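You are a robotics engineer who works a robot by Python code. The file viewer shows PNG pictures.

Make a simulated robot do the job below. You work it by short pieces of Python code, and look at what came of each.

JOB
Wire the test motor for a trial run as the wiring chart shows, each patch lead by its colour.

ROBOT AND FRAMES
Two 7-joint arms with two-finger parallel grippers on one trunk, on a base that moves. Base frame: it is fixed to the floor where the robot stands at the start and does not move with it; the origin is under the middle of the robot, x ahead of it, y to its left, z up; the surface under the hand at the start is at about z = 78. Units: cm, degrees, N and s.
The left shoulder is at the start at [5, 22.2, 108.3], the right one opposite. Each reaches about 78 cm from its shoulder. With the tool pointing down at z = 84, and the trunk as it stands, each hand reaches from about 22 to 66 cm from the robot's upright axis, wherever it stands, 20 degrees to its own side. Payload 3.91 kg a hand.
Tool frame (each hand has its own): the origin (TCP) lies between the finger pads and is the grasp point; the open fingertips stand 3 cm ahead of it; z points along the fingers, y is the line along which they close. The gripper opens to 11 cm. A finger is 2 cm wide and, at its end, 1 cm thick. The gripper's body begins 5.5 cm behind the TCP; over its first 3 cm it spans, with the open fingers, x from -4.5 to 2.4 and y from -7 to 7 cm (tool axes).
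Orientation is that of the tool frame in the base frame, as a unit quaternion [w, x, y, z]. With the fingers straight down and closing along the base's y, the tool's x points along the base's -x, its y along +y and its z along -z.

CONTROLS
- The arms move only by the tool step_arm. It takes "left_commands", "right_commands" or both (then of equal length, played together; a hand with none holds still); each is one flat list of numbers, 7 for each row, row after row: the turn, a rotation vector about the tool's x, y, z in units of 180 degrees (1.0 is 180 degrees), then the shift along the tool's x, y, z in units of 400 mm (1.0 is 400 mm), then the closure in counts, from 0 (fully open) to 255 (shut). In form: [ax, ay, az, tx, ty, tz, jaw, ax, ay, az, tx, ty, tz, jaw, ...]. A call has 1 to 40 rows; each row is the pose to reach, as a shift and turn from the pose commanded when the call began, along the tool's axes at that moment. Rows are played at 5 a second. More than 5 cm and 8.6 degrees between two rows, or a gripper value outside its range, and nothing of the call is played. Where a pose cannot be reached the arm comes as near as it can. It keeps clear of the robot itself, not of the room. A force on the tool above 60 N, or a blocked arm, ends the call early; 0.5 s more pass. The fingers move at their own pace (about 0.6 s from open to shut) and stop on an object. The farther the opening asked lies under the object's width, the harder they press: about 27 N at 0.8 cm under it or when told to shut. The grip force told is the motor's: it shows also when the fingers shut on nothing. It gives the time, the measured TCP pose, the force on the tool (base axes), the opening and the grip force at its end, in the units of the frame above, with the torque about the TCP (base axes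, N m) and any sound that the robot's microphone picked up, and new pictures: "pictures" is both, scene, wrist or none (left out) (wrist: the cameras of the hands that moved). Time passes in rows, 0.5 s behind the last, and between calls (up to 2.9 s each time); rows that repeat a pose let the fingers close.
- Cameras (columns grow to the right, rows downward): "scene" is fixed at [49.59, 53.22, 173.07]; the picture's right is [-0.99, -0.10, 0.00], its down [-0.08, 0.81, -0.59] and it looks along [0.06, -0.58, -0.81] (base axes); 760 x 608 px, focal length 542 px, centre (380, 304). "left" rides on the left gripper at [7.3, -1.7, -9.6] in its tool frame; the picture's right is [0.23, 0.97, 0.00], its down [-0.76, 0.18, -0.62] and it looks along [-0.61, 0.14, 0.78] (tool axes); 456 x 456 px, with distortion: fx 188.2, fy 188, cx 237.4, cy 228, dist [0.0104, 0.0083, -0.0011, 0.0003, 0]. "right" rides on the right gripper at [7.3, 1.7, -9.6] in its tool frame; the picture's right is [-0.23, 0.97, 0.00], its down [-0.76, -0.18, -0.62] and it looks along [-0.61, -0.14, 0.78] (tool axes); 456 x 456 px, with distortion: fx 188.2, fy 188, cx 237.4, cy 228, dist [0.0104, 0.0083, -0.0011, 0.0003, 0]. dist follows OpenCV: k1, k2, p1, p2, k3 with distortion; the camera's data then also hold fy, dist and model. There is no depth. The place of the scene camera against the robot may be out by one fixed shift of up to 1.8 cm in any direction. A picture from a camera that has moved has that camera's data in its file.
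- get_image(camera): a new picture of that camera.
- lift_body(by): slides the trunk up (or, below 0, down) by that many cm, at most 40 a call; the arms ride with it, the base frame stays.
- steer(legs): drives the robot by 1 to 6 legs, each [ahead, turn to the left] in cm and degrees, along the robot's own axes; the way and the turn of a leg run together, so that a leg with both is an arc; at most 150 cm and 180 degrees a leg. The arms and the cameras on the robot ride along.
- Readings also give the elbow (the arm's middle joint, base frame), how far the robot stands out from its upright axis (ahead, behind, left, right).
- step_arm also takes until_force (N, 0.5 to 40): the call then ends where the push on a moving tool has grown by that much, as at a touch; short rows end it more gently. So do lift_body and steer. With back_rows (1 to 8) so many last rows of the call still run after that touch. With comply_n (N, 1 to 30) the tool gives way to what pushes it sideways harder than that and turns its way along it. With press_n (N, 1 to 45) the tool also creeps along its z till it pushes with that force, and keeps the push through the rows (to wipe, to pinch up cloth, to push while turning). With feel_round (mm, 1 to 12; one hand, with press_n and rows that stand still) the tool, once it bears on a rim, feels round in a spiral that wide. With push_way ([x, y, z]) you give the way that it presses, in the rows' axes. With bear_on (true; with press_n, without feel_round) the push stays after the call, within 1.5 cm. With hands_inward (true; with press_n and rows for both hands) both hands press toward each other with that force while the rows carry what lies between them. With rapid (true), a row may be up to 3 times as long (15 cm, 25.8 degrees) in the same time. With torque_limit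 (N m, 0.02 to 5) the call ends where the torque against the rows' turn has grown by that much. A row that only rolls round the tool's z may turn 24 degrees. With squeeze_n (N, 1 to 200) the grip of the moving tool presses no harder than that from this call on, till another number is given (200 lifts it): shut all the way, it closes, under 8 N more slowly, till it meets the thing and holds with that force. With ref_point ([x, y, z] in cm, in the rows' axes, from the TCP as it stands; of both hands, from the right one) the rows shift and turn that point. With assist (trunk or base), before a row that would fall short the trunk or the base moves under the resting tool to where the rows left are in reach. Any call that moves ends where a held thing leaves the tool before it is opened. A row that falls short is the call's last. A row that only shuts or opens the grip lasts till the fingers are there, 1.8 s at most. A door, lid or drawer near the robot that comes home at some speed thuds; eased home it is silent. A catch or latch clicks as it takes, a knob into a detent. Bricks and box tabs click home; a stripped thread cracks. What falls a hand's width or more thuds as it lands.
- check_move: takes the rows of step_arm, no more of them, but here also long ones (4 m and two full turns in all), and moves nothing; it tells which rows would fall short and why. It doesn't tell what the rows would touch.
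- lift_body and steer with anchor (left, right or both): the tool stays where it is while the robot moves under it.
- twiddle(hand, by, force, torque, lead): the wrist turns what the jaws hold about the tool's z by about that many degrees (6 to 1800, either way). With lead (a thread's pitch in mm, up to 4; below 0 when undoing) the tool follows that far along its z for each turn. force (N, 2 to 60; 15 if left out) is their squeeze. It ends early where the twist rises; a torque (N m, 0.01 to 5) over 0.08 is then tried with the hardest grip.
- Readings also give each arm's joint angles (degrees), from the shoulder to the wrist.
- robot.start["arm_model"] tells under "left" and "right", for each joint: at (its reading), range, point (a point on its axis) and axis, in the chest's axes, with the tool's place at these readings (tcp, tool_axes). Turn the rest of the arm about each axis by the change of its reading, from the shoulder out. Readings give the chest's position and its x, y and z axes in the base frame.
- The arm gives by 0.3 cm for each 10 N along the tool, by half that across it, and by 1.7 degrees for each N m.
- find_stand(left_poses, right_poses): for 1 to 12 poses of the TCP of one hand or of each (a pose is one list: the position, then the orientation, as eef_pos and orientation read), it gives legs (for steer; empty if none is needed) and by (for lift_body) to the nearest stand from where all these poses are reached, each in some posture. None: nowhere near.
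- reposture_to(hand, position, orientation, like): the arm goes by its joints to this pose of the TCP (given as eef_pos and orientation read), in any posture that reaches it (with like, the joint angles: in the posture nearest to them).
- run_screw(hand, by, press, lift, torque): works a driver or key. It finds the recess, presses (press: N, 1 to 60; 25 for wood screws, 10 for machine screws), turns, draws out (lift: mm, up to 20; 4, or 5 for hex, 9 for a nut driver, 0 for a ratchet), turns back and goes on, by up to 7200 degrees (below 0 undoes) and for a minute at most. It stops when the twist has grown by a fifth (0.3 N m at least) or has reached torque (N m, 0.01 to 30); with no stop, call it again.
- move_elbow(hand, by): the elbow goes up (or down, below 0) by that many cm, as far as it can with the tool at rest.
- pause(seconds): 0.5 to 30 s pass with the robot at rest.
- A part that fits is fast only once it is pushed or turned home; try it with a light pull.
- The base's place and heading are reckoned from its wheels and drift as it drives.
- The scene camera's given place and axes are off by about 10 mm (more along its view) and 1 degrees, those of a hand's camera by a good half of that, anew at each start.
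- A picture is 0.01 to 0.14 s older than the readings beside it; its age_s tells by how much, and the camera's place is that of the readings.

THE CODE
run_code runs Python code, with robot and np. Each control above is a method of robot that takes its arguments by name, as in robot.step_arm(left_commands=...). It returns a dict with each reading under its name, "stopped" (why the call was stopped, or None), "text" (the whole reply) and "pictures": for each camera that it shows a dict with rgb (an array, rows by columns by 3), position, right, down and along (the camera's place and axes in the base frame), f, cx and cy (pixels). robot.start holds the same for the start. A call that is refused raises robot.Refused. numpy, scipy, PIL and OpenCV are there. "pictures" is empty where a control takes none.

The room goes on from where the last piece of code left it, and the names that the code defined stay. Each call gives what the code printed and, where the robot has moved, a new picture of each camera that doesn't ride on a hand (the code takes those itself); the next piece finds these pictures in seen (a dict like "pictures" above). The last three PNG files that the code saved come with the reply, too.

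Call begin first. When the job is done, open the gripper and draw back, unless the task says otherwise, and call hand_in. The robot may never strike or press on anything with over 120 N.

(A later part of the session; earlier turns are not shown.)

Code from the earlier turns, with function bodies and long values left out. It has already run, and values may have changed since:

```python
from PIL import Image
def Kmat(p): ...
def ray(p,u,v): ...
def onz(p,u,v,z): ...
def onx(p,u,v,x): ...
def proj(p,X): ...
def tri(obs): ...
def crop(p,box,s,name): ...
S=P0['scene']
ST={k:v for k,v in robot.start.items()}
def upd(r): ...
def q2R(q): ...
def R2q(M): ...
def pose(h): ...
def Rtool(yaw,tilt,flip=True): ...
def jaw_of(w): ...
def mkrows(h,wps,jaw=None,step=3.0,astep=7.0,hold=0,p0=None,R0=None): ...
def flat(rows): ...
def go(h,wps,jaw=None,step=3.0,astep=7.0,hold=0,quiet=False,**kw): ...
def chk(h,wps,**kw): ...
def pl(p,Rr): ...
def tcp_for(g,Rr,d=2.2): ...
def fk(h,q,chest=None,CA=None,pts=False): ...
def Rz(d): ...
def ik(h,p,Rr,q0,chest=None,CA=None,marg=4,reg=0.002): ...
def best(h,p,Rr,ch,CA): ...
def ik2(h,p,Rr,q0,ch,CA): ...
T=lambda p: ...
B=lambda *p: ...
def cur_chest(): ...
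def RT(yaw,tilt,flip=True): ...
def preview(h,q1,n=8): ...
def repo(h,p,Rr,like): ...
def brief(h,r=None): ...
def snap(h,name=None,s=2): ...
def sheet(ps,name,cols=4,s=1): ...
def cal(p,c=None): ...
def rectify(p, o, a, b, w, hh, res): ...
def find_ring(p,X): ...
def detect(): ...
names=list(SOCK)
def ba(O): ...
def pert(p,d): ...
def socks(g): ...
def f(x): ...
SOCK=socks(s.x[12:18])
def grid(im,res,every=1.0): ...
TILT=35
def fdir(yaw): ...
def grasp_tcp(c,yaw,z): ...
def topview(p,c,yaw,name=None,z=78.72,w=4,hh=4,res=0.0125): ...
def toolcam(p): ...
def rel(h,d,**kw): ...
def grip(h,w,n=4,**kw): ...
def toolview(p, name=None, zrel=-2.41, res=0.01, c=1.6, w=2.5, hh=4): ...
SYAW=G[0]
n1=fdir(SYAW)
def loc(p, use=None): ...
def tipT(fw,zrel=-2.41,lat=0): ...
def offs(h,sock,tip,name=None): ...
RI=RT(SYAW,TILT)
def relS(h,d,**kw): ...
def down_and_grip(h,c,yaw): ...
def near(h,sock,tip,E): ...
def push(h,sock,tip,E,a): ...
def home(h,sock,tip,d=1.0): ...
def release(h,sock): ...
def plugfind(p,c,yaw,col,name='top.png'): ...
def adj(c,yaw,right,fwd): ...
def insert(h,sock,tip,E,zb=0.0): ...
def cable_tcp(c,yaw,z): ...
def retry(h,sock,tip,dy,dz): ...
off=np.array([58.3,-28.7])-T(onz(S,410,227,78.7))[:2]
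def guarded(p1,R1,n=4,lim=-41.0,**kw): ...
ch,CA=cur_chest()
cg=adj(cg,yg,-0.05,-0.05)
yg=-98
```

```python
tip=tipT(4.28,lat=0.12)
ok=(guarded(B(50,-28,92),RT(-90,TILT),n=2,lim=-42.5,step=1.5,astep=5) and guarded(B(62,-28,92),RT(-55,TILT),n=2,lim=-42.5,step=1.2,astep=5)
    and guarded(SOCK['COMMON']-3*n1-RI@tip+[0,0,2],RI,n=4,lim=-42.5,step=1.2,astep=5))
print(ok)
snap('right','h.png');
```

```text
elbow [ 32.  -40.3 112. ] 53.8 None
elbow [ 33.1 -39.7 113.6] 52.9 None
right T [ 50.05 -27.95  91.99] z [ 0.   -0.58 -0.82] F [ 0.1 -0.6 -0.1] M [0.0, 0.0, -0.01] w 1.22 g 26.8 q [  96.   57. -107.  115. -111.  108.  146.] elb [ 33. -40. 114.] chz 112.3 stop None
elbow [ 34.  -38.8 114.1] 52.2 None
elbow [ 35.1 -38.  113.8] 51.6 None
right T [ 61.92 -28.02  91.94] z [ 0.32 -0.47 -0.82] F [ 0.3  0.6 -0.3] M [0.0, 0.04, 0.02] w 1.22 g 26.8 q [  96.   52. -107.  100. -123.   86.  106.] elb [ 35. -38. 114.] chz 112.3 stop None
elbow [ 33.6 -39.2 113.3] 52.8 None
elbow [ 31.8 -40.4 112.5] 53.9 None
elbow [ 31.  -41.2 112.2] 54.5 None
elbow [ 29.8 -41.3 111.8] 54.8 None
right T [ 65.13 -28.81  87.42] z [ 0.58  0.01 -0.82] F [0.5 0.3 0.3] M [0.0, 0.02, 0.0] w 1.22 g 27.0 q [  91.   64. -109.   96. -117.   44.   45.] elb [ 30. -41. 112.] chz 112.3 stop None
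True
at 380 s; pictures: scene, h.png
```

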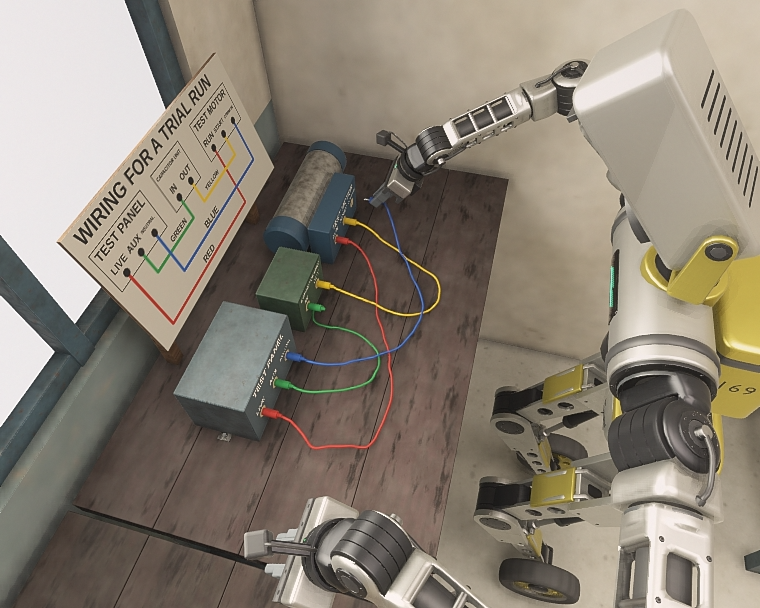

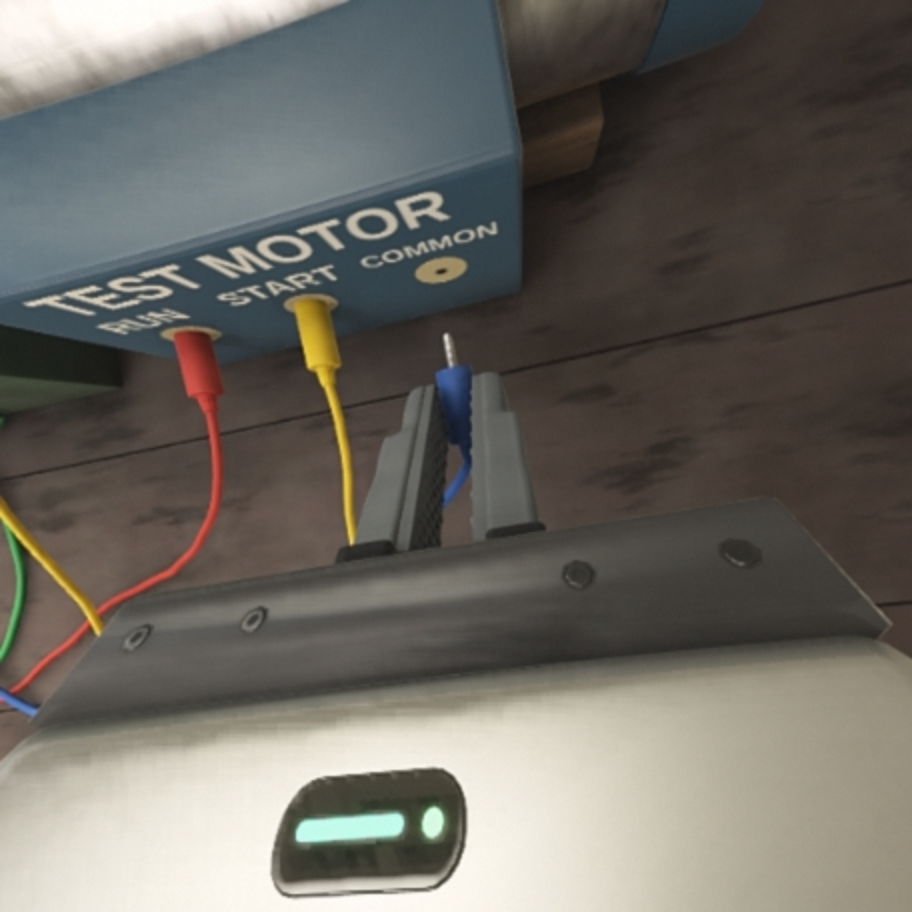

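```python
go('right',[(SOCK['COMMON']-3*n1-RI@tip+[0,0,0.08],RI)],step=0.8,hold=2,quiet=True)
E,p=offs('right','COMMON',tip)
heard=insert('right','COMMON',tip,E,0.10)
```

```text
tip-socket by camera [-3.02 -0.09  0.13] by reading [-2.89 -0.18 -0.09] ['COMMON']
tip-socket by camera [-0.81  0.01  0.05] by reading [-0.76  0.   -0.18] ['COMMON']
right T [ 69.28 -28.88  85.26] z [ 0.57  0.   -0.82] F [-0.3 -0.5 -0.5] M [0.0, 0.04, -0.06] w 1.22 g 27.3 q [  87.   57. -107.   84. -113.   40.   40.] elb [ 33. -39. 111.] chz 112.3 stop stopped in row 22 (right hand): the force on the tool changed by as much as was asked; the commanded pose now lies on the row's line, as far along as the tool got
tip-socket by camera [0.95 0.09 0.09] by reading [ 0.93 -0.05 -0.12] []
right T [ 69.83 -28.86  85.49] z [ 0.57  0.01 -0.82] F [-11.1   0.5   1. ] M [0.05, 0.24, -0.02] w 1.22 g 26.8 q [  87.   55. -107.   81. -110.   41.   38.] elb [ 34. -39. 111.] chz 112.25 stop None
['heard: snap']
tip-socket by camera [ 1.42 -0.05 -0.04] by reading [ 1.45 -0.02  0.06] []
at 392 s; pictures: scene, h.png, top.png
```

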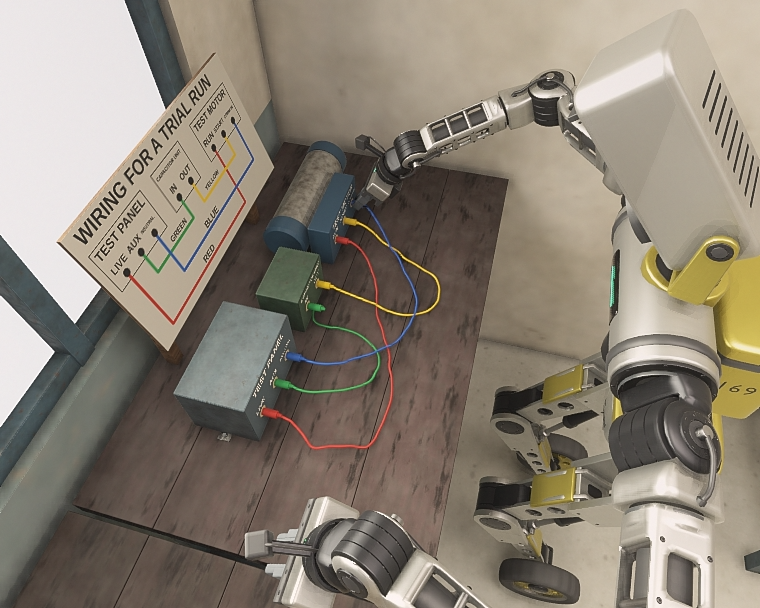

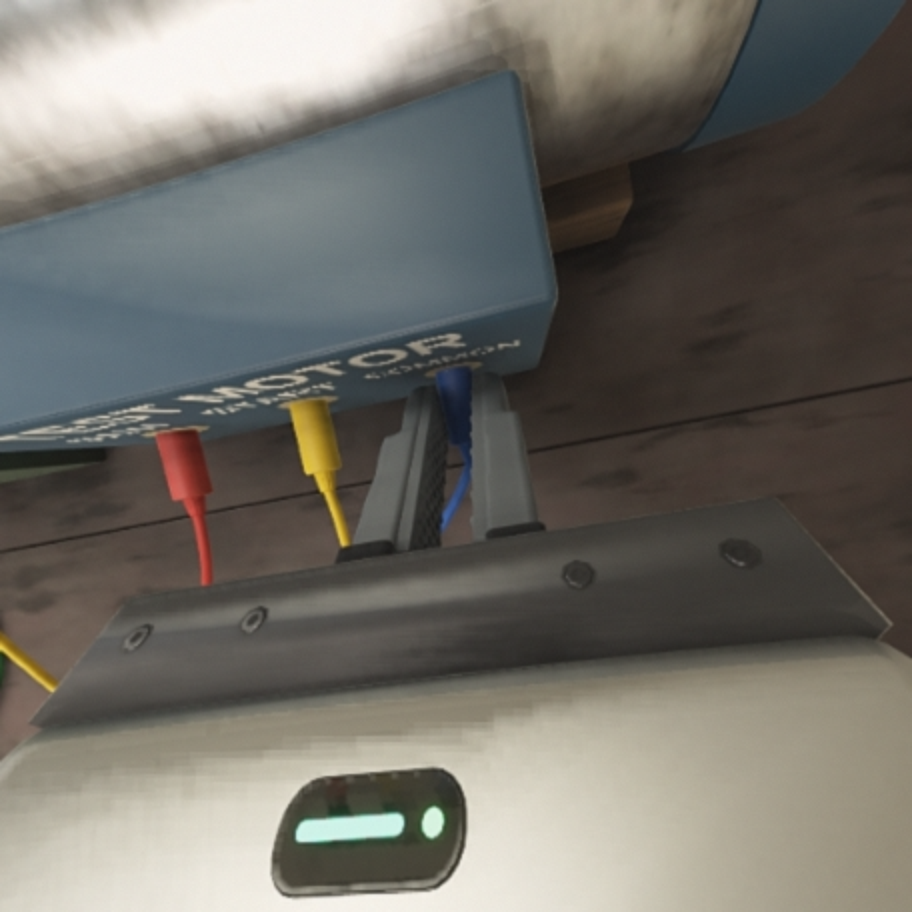

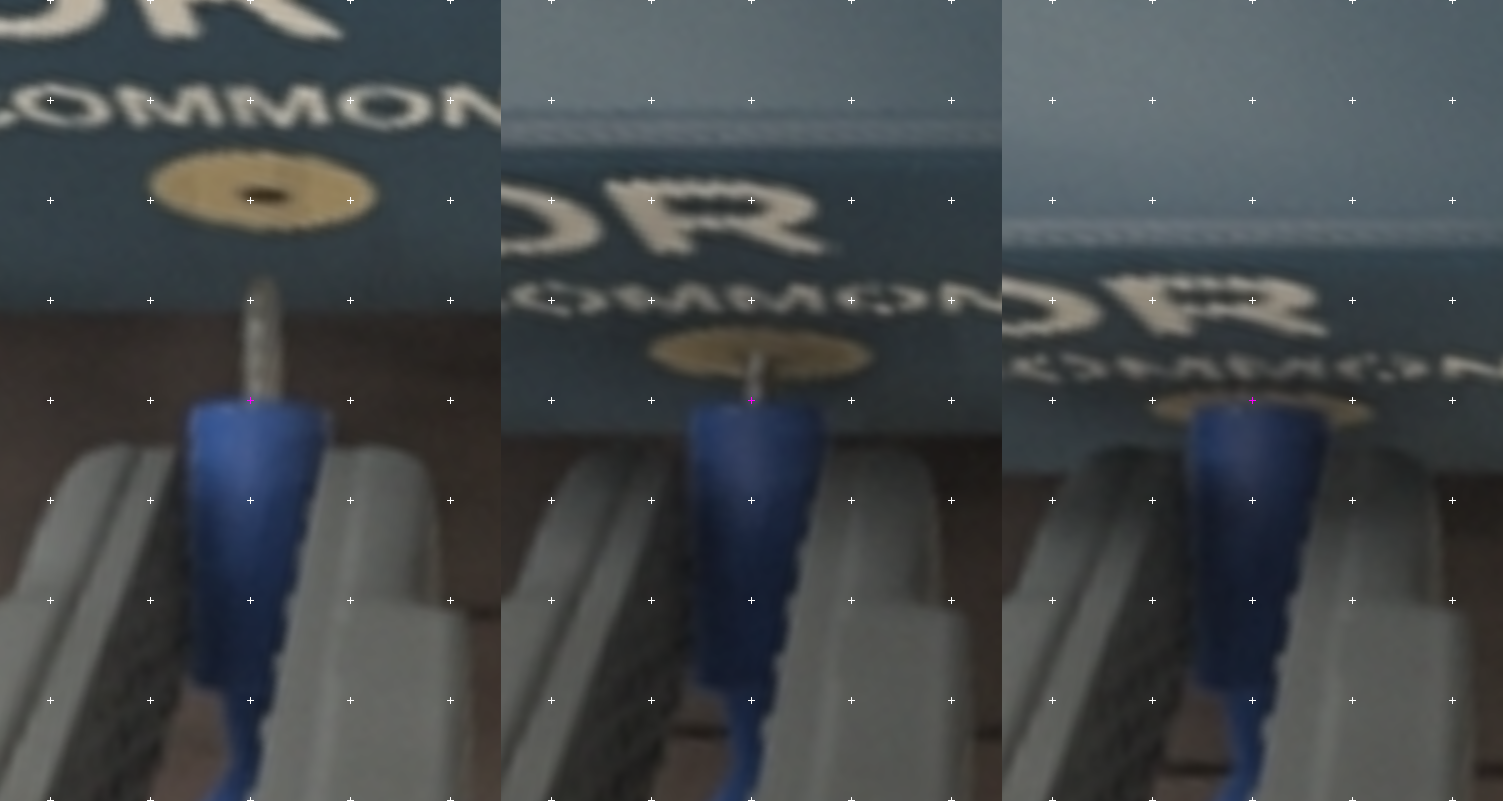

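```python
release('right','COMMON'); print(ST['stands out'])
views={}
for y,ns in ((-21,['RUN','START','COMMON']),(1,['IN','OUT'])):
    go('right',[(B(66,y,91),RT(0,TILT))],step=2,hold=2,quiet=True); brief('right')
    p=snap('right')
    for n in ns: views[n]=topview(cal(p),T(SOCK[n])[:2]-[1,0],SYAW,z=82.97,w=2,hh=3,res=0.01)
guarded(B(60,-12,96),RT(0,TILT),n=2)
go('left',[(B(62,30,96),RT(0,TILT)),(B(65.5,19,92),RT(0,TILT))],step=2,hold=2,quiet=True); brief('left')
p=snap('left')
for n in ['LIVE','AUX','NEUTRAL']: views[n]=topview(cal(p),T(SOCK[n])[:2]-[1,0],SYAW,z=82.97,w=2,hh=3,res=0.01)
ims=[views[n] for n in names]
Image.fromarray(np.vstack([np.hstack(ims[:4]),np.hstack(ims[4:])])).save('all.png')
```

```text
right T [ 69.8  -28.85  85.45] z [ 0.58  0.01 -0.82] F [ 1.7 -2.9  1.6] M [-0.05, -0.04, -0.06] w 1.22 g 26.9 q [  86.   56. -107.   82. -112.   40.   40.] elb [ 34. -39. 111.] chz 112.32 stop None
pull 1.7
right T [ 69.8  -28.85  85.45] z [ 0.58  0.01 -0.82] F [ 1.7 -2.9  1.6] M [-0.05, -0.04, -0.06] w 1.22 g 26.9 q [  86.   56. -107.   82. -112.   40.   40.] elb [ 34. -39. 111.] chz 112.32 stop None
right T [ 63.23 -29.01  90.99] z [ 0.57  0.   -0.82] F [-0.1 -0.6  0.6] M [0.0, 0.01, 0.0] w 3.03 g 0.2 q [  93.   70. -104.  103. -116.   50.   43.] elb [ 28. -43. 112.] chz 112.31 stop None
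[55.3, 29.3, 57.8, 55.9]
right T [ 65.9  -20.93  90.83] z [ 0.58  0.01 -0.82] F [-0.1  0.2  0. ] M [-0.03, -0.04, 0.0] w 3.03 g 0.2 q [  90.   57. -102.  101. -121.   56.   56.] elb [ 33. -40. 112.] chz 112.31 stop None
right T [66.09  0.95 91.08] z [ 0.57 -0.   -0.82] F [-0.6 -0.2 -0.2] M [-0.02, -0.04, 0.01] w 3.03 g 0.1 q [  87.   23.  -96.   93. -128.   73.   78.] elb [ 44. -25. 110.] chz 112.31 stop None
elbow [ 40.6 -31.7 111.6] 44.3 None
elbow [ 35.8 -37.7 114.5] 50.3 None
right T [ 59.93 -12.09  96.09] z [ 0.57 -0.   -0.82] F [0.5 0.1 0.1] M [0.01, 0.0, -0.01] w 3.03 g 0.1 q [  98.   51. -100.  118. -121.   72.   74.] elb [ 36. -38. 115.] chz 112.3 stop None
left T [65.6  18.96 91.99] z [ 0.57  0.   -0.82] F [ 0.4 -0.4  0. ] M [0.0, 0.0, -0.02] w 2.48 g 0.1 q [  96.   33. -107.  100. -123.   64.   78.] elb [ 42.  43. 114.] chz 112.33 stop None
at 407 s; pictures: scene, h.png, top.png, all.png
```

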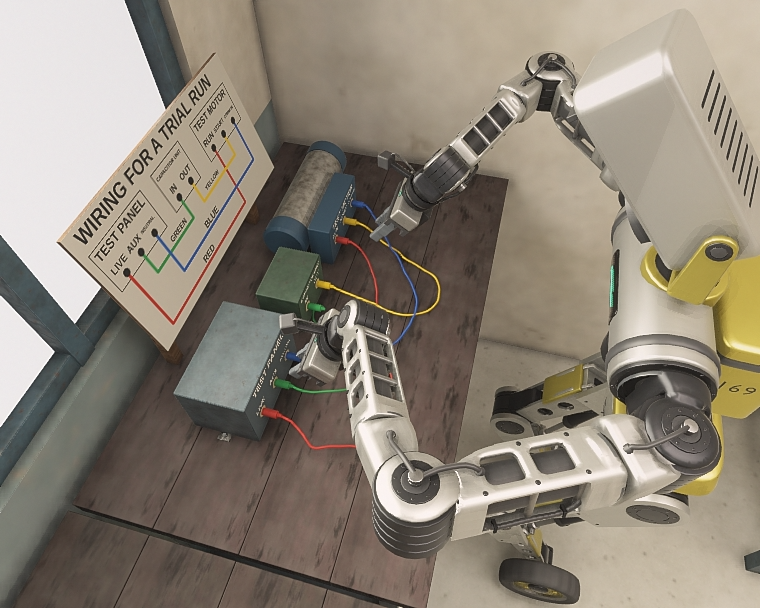

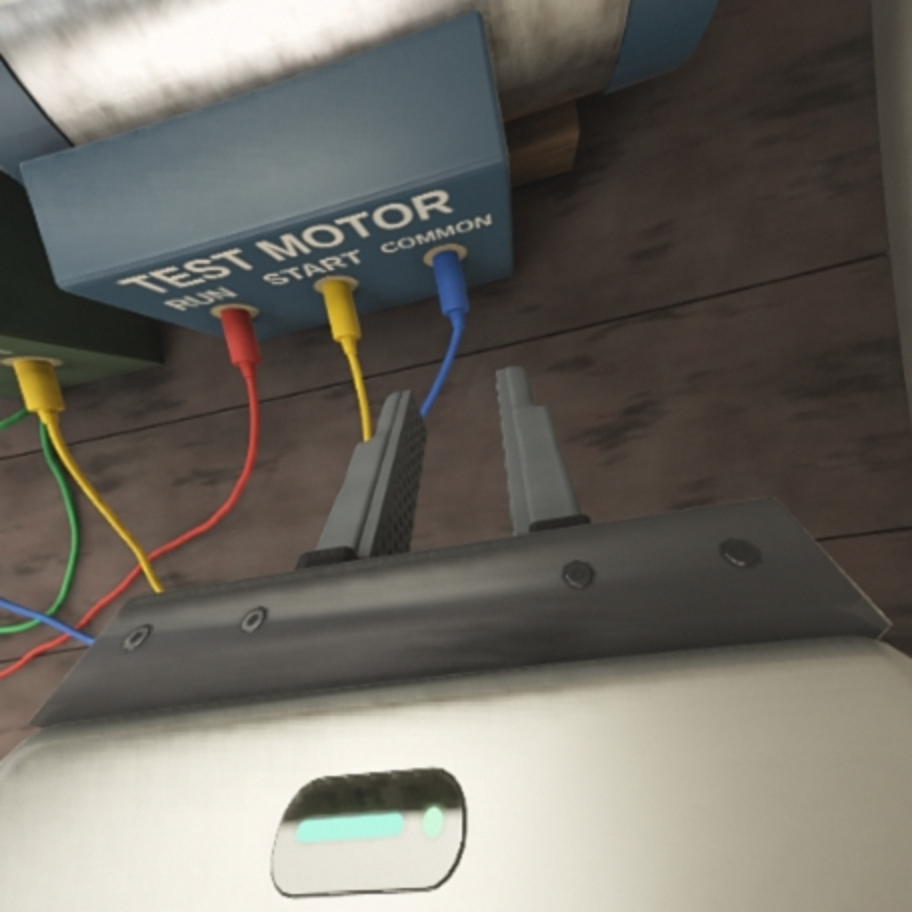

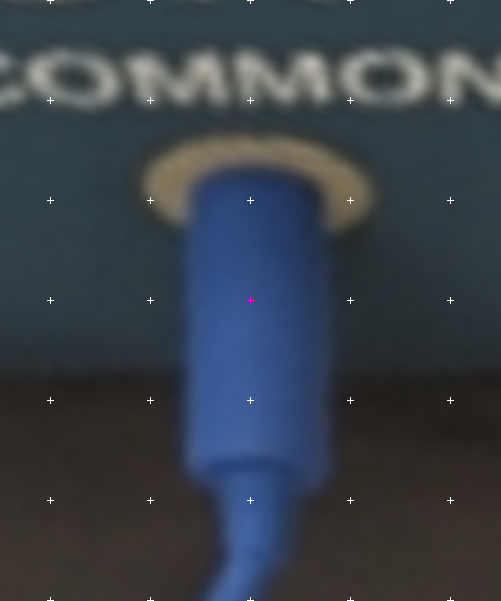

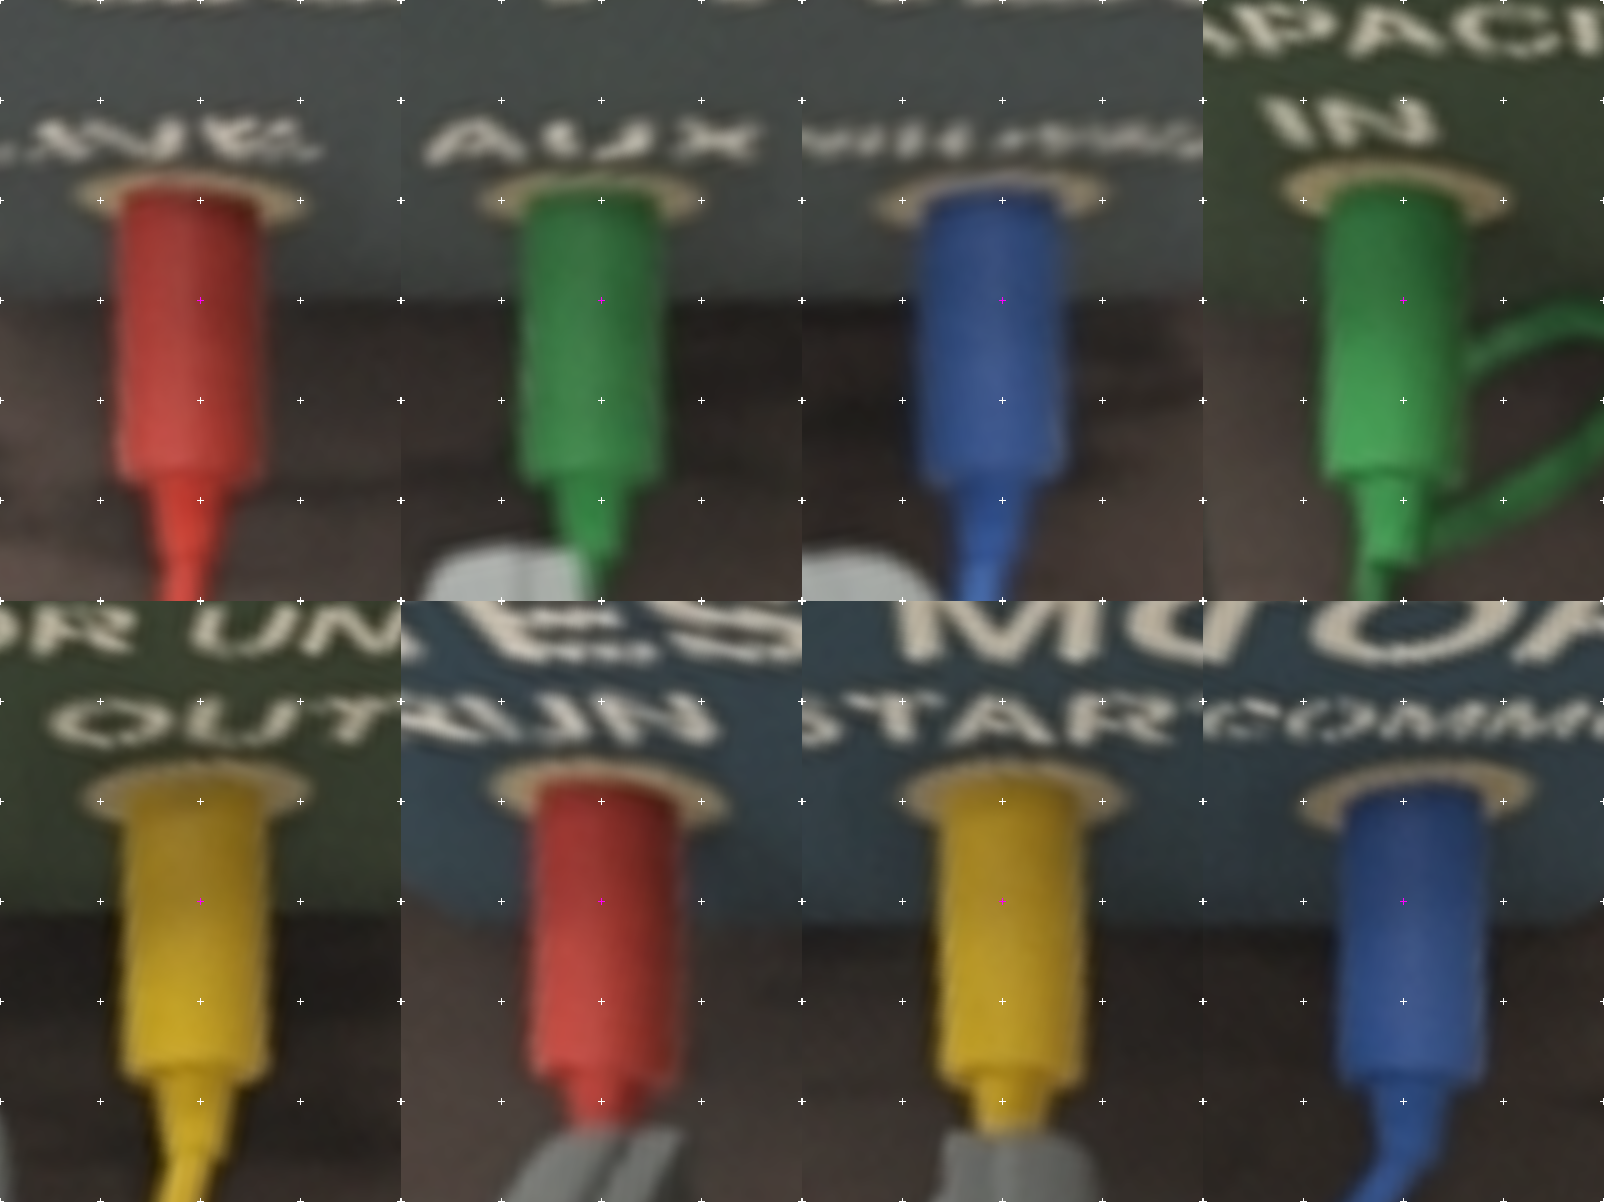

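```python
go('left',[(B(60,24,98),RT(0,TILT)),(B(54,42,106),RT(0,TILT))],quiet=True); grip('left',11,3)
guarded(B(56,-8,107),RT(0,TILT),n=2); grip('right',11,3)
r=upd(robot.pause(seconds=3)); print(r['stopped'],[l for l in r['text'].split('\n') if 'heard' in l])
p=robot.get_image(camera='scene')['pictures']['scene']
crop(p,(50,40,530,480),3,'final.png')
snap('right','h.png');
```

```text
left T [ 53.78  42.12 105.78] z [ 0.58 -0.   -0.82] F [ 0.8  0.2 -0.2] M [0.0, 0.0, 0.02] w 10.99 g 0.1 q [ 114.   85.  -96.  123. -100.   76.   40.] elb [ 20.  58. 114.] chz 112.56 stop None
["left joints allow a turn about the tool's z of: [210.0, -130.0]"]
elbow [ 35.9 -36.9 117.1] 49.5 None
elbow [ 36.5 -35.6 120.2] 48.1 None
right T [ 55.87  -8.   106.93] z [ 0.58  0.01 -0.82] F [ 0.6  1.  -0.3] M [0.01, 0.03, 0.01] w 3.03 g 0.0 q [ 111.   46.  -92.  122. -105.   85.   76.] elb [ 36. -36. 120.] chz 112.38 stop None
right T [ 55.88  -7.91 106.84] z [ 0.58  0.01 -0.82] F [-0.1 -0.2 -0.4] M [0.0, -0.01, 0.02] w 10.99 g 0.1 q [ 111.   46.  -92.  122. -105.   85.   76.] elb [ 36. -36. 120.] chz 112.38 stop None
["right joints allow a turn about the tool's z of: [100.0, -250.0]"]
None []
at 418 s; pictures: scene, final.png, h.png
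```

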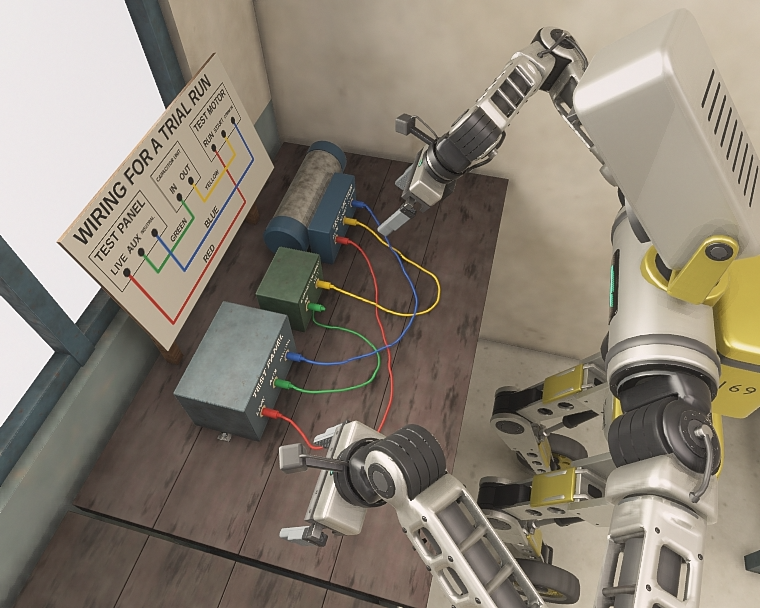

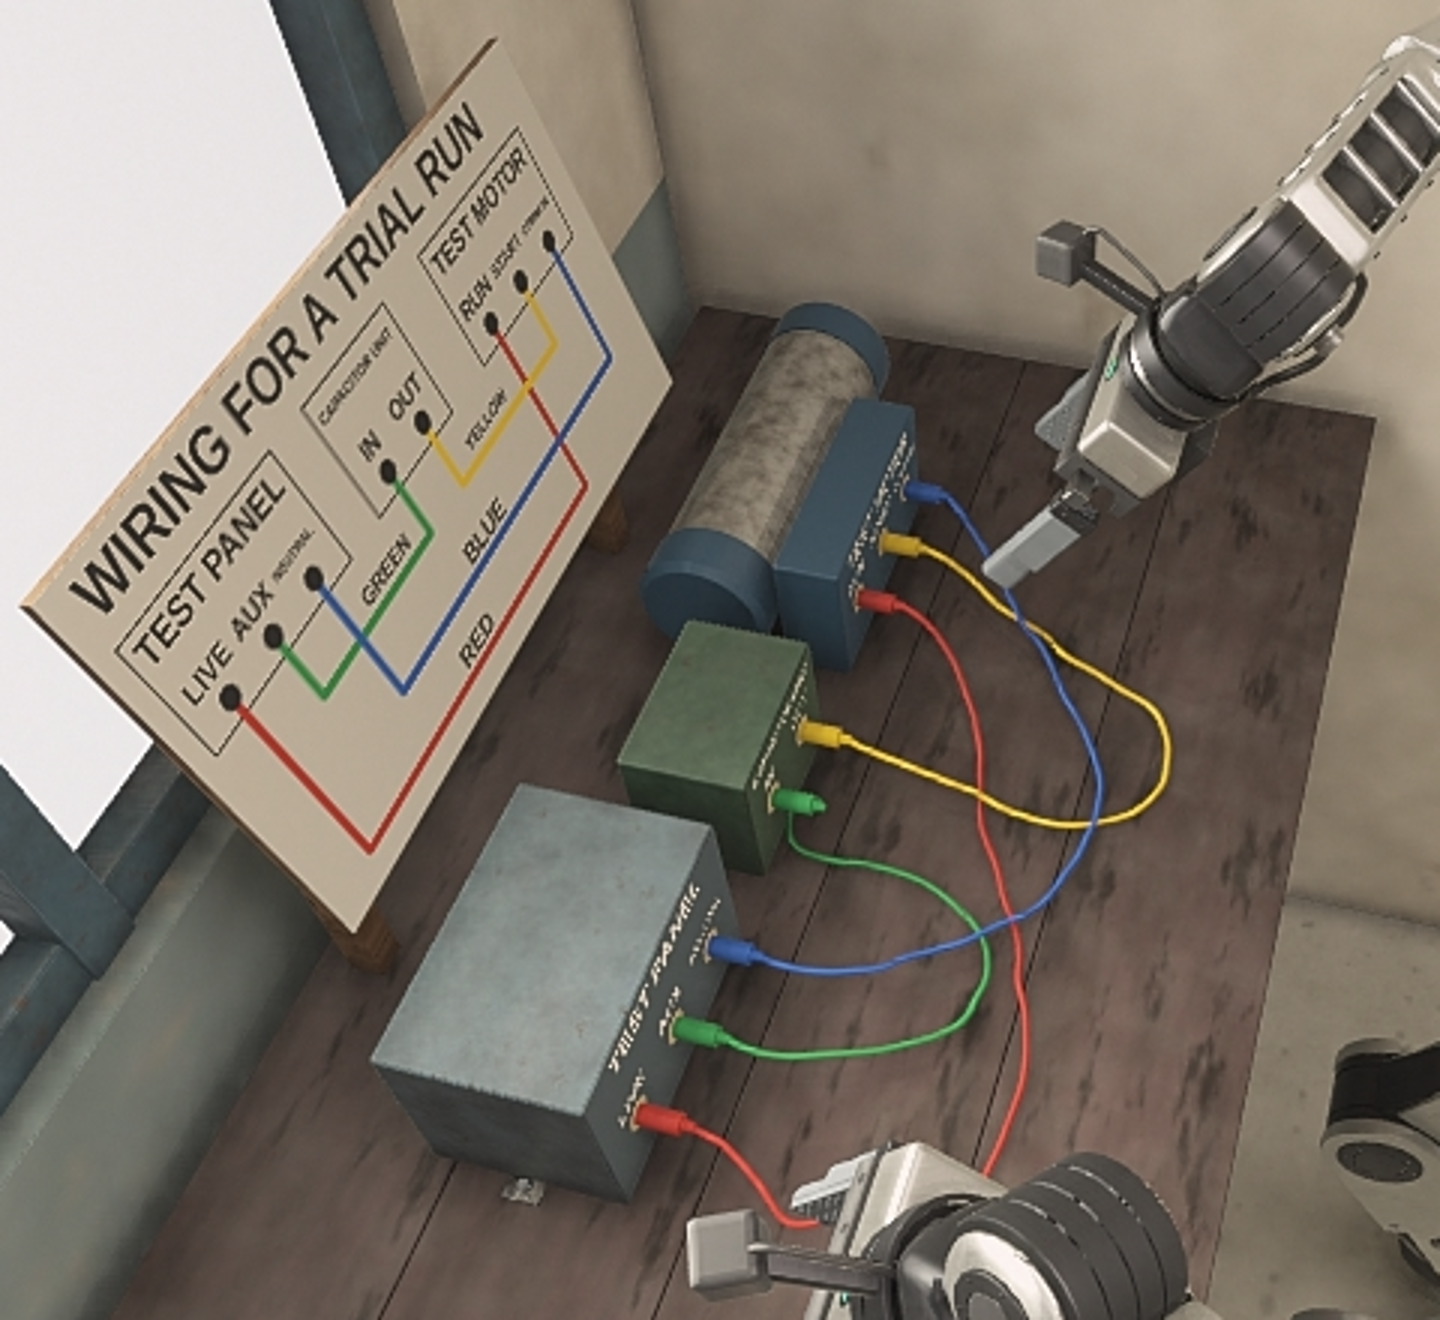

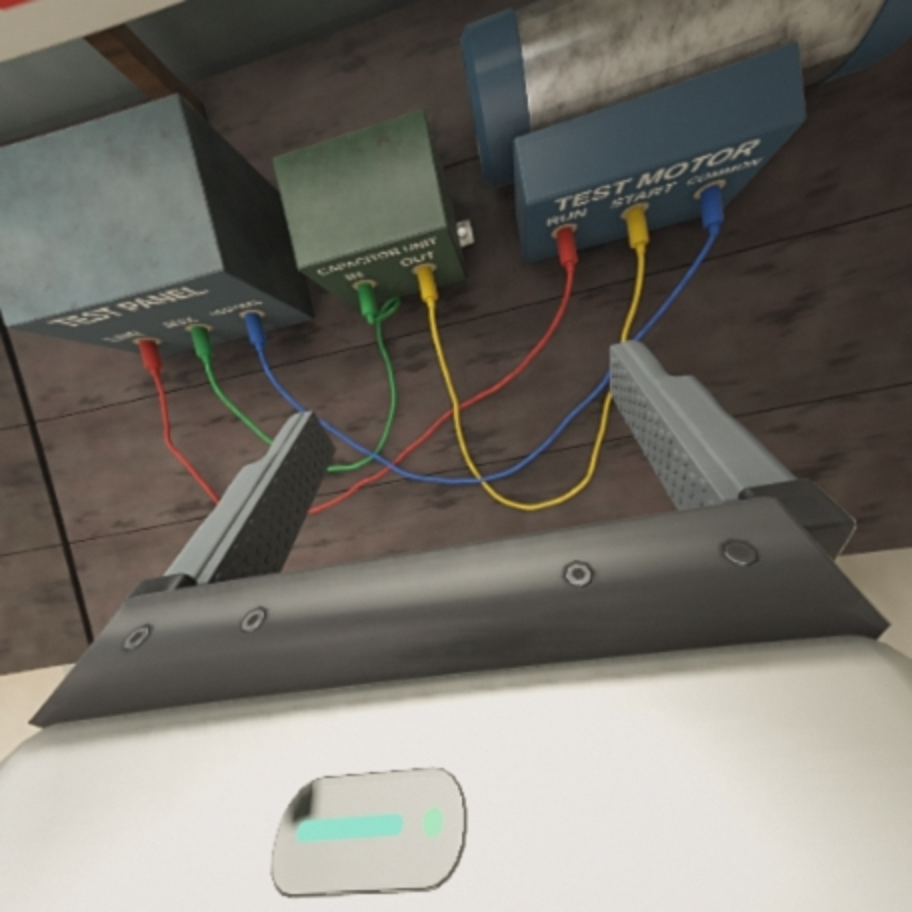

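Request:
hand_in()

```text
Handed in.
```

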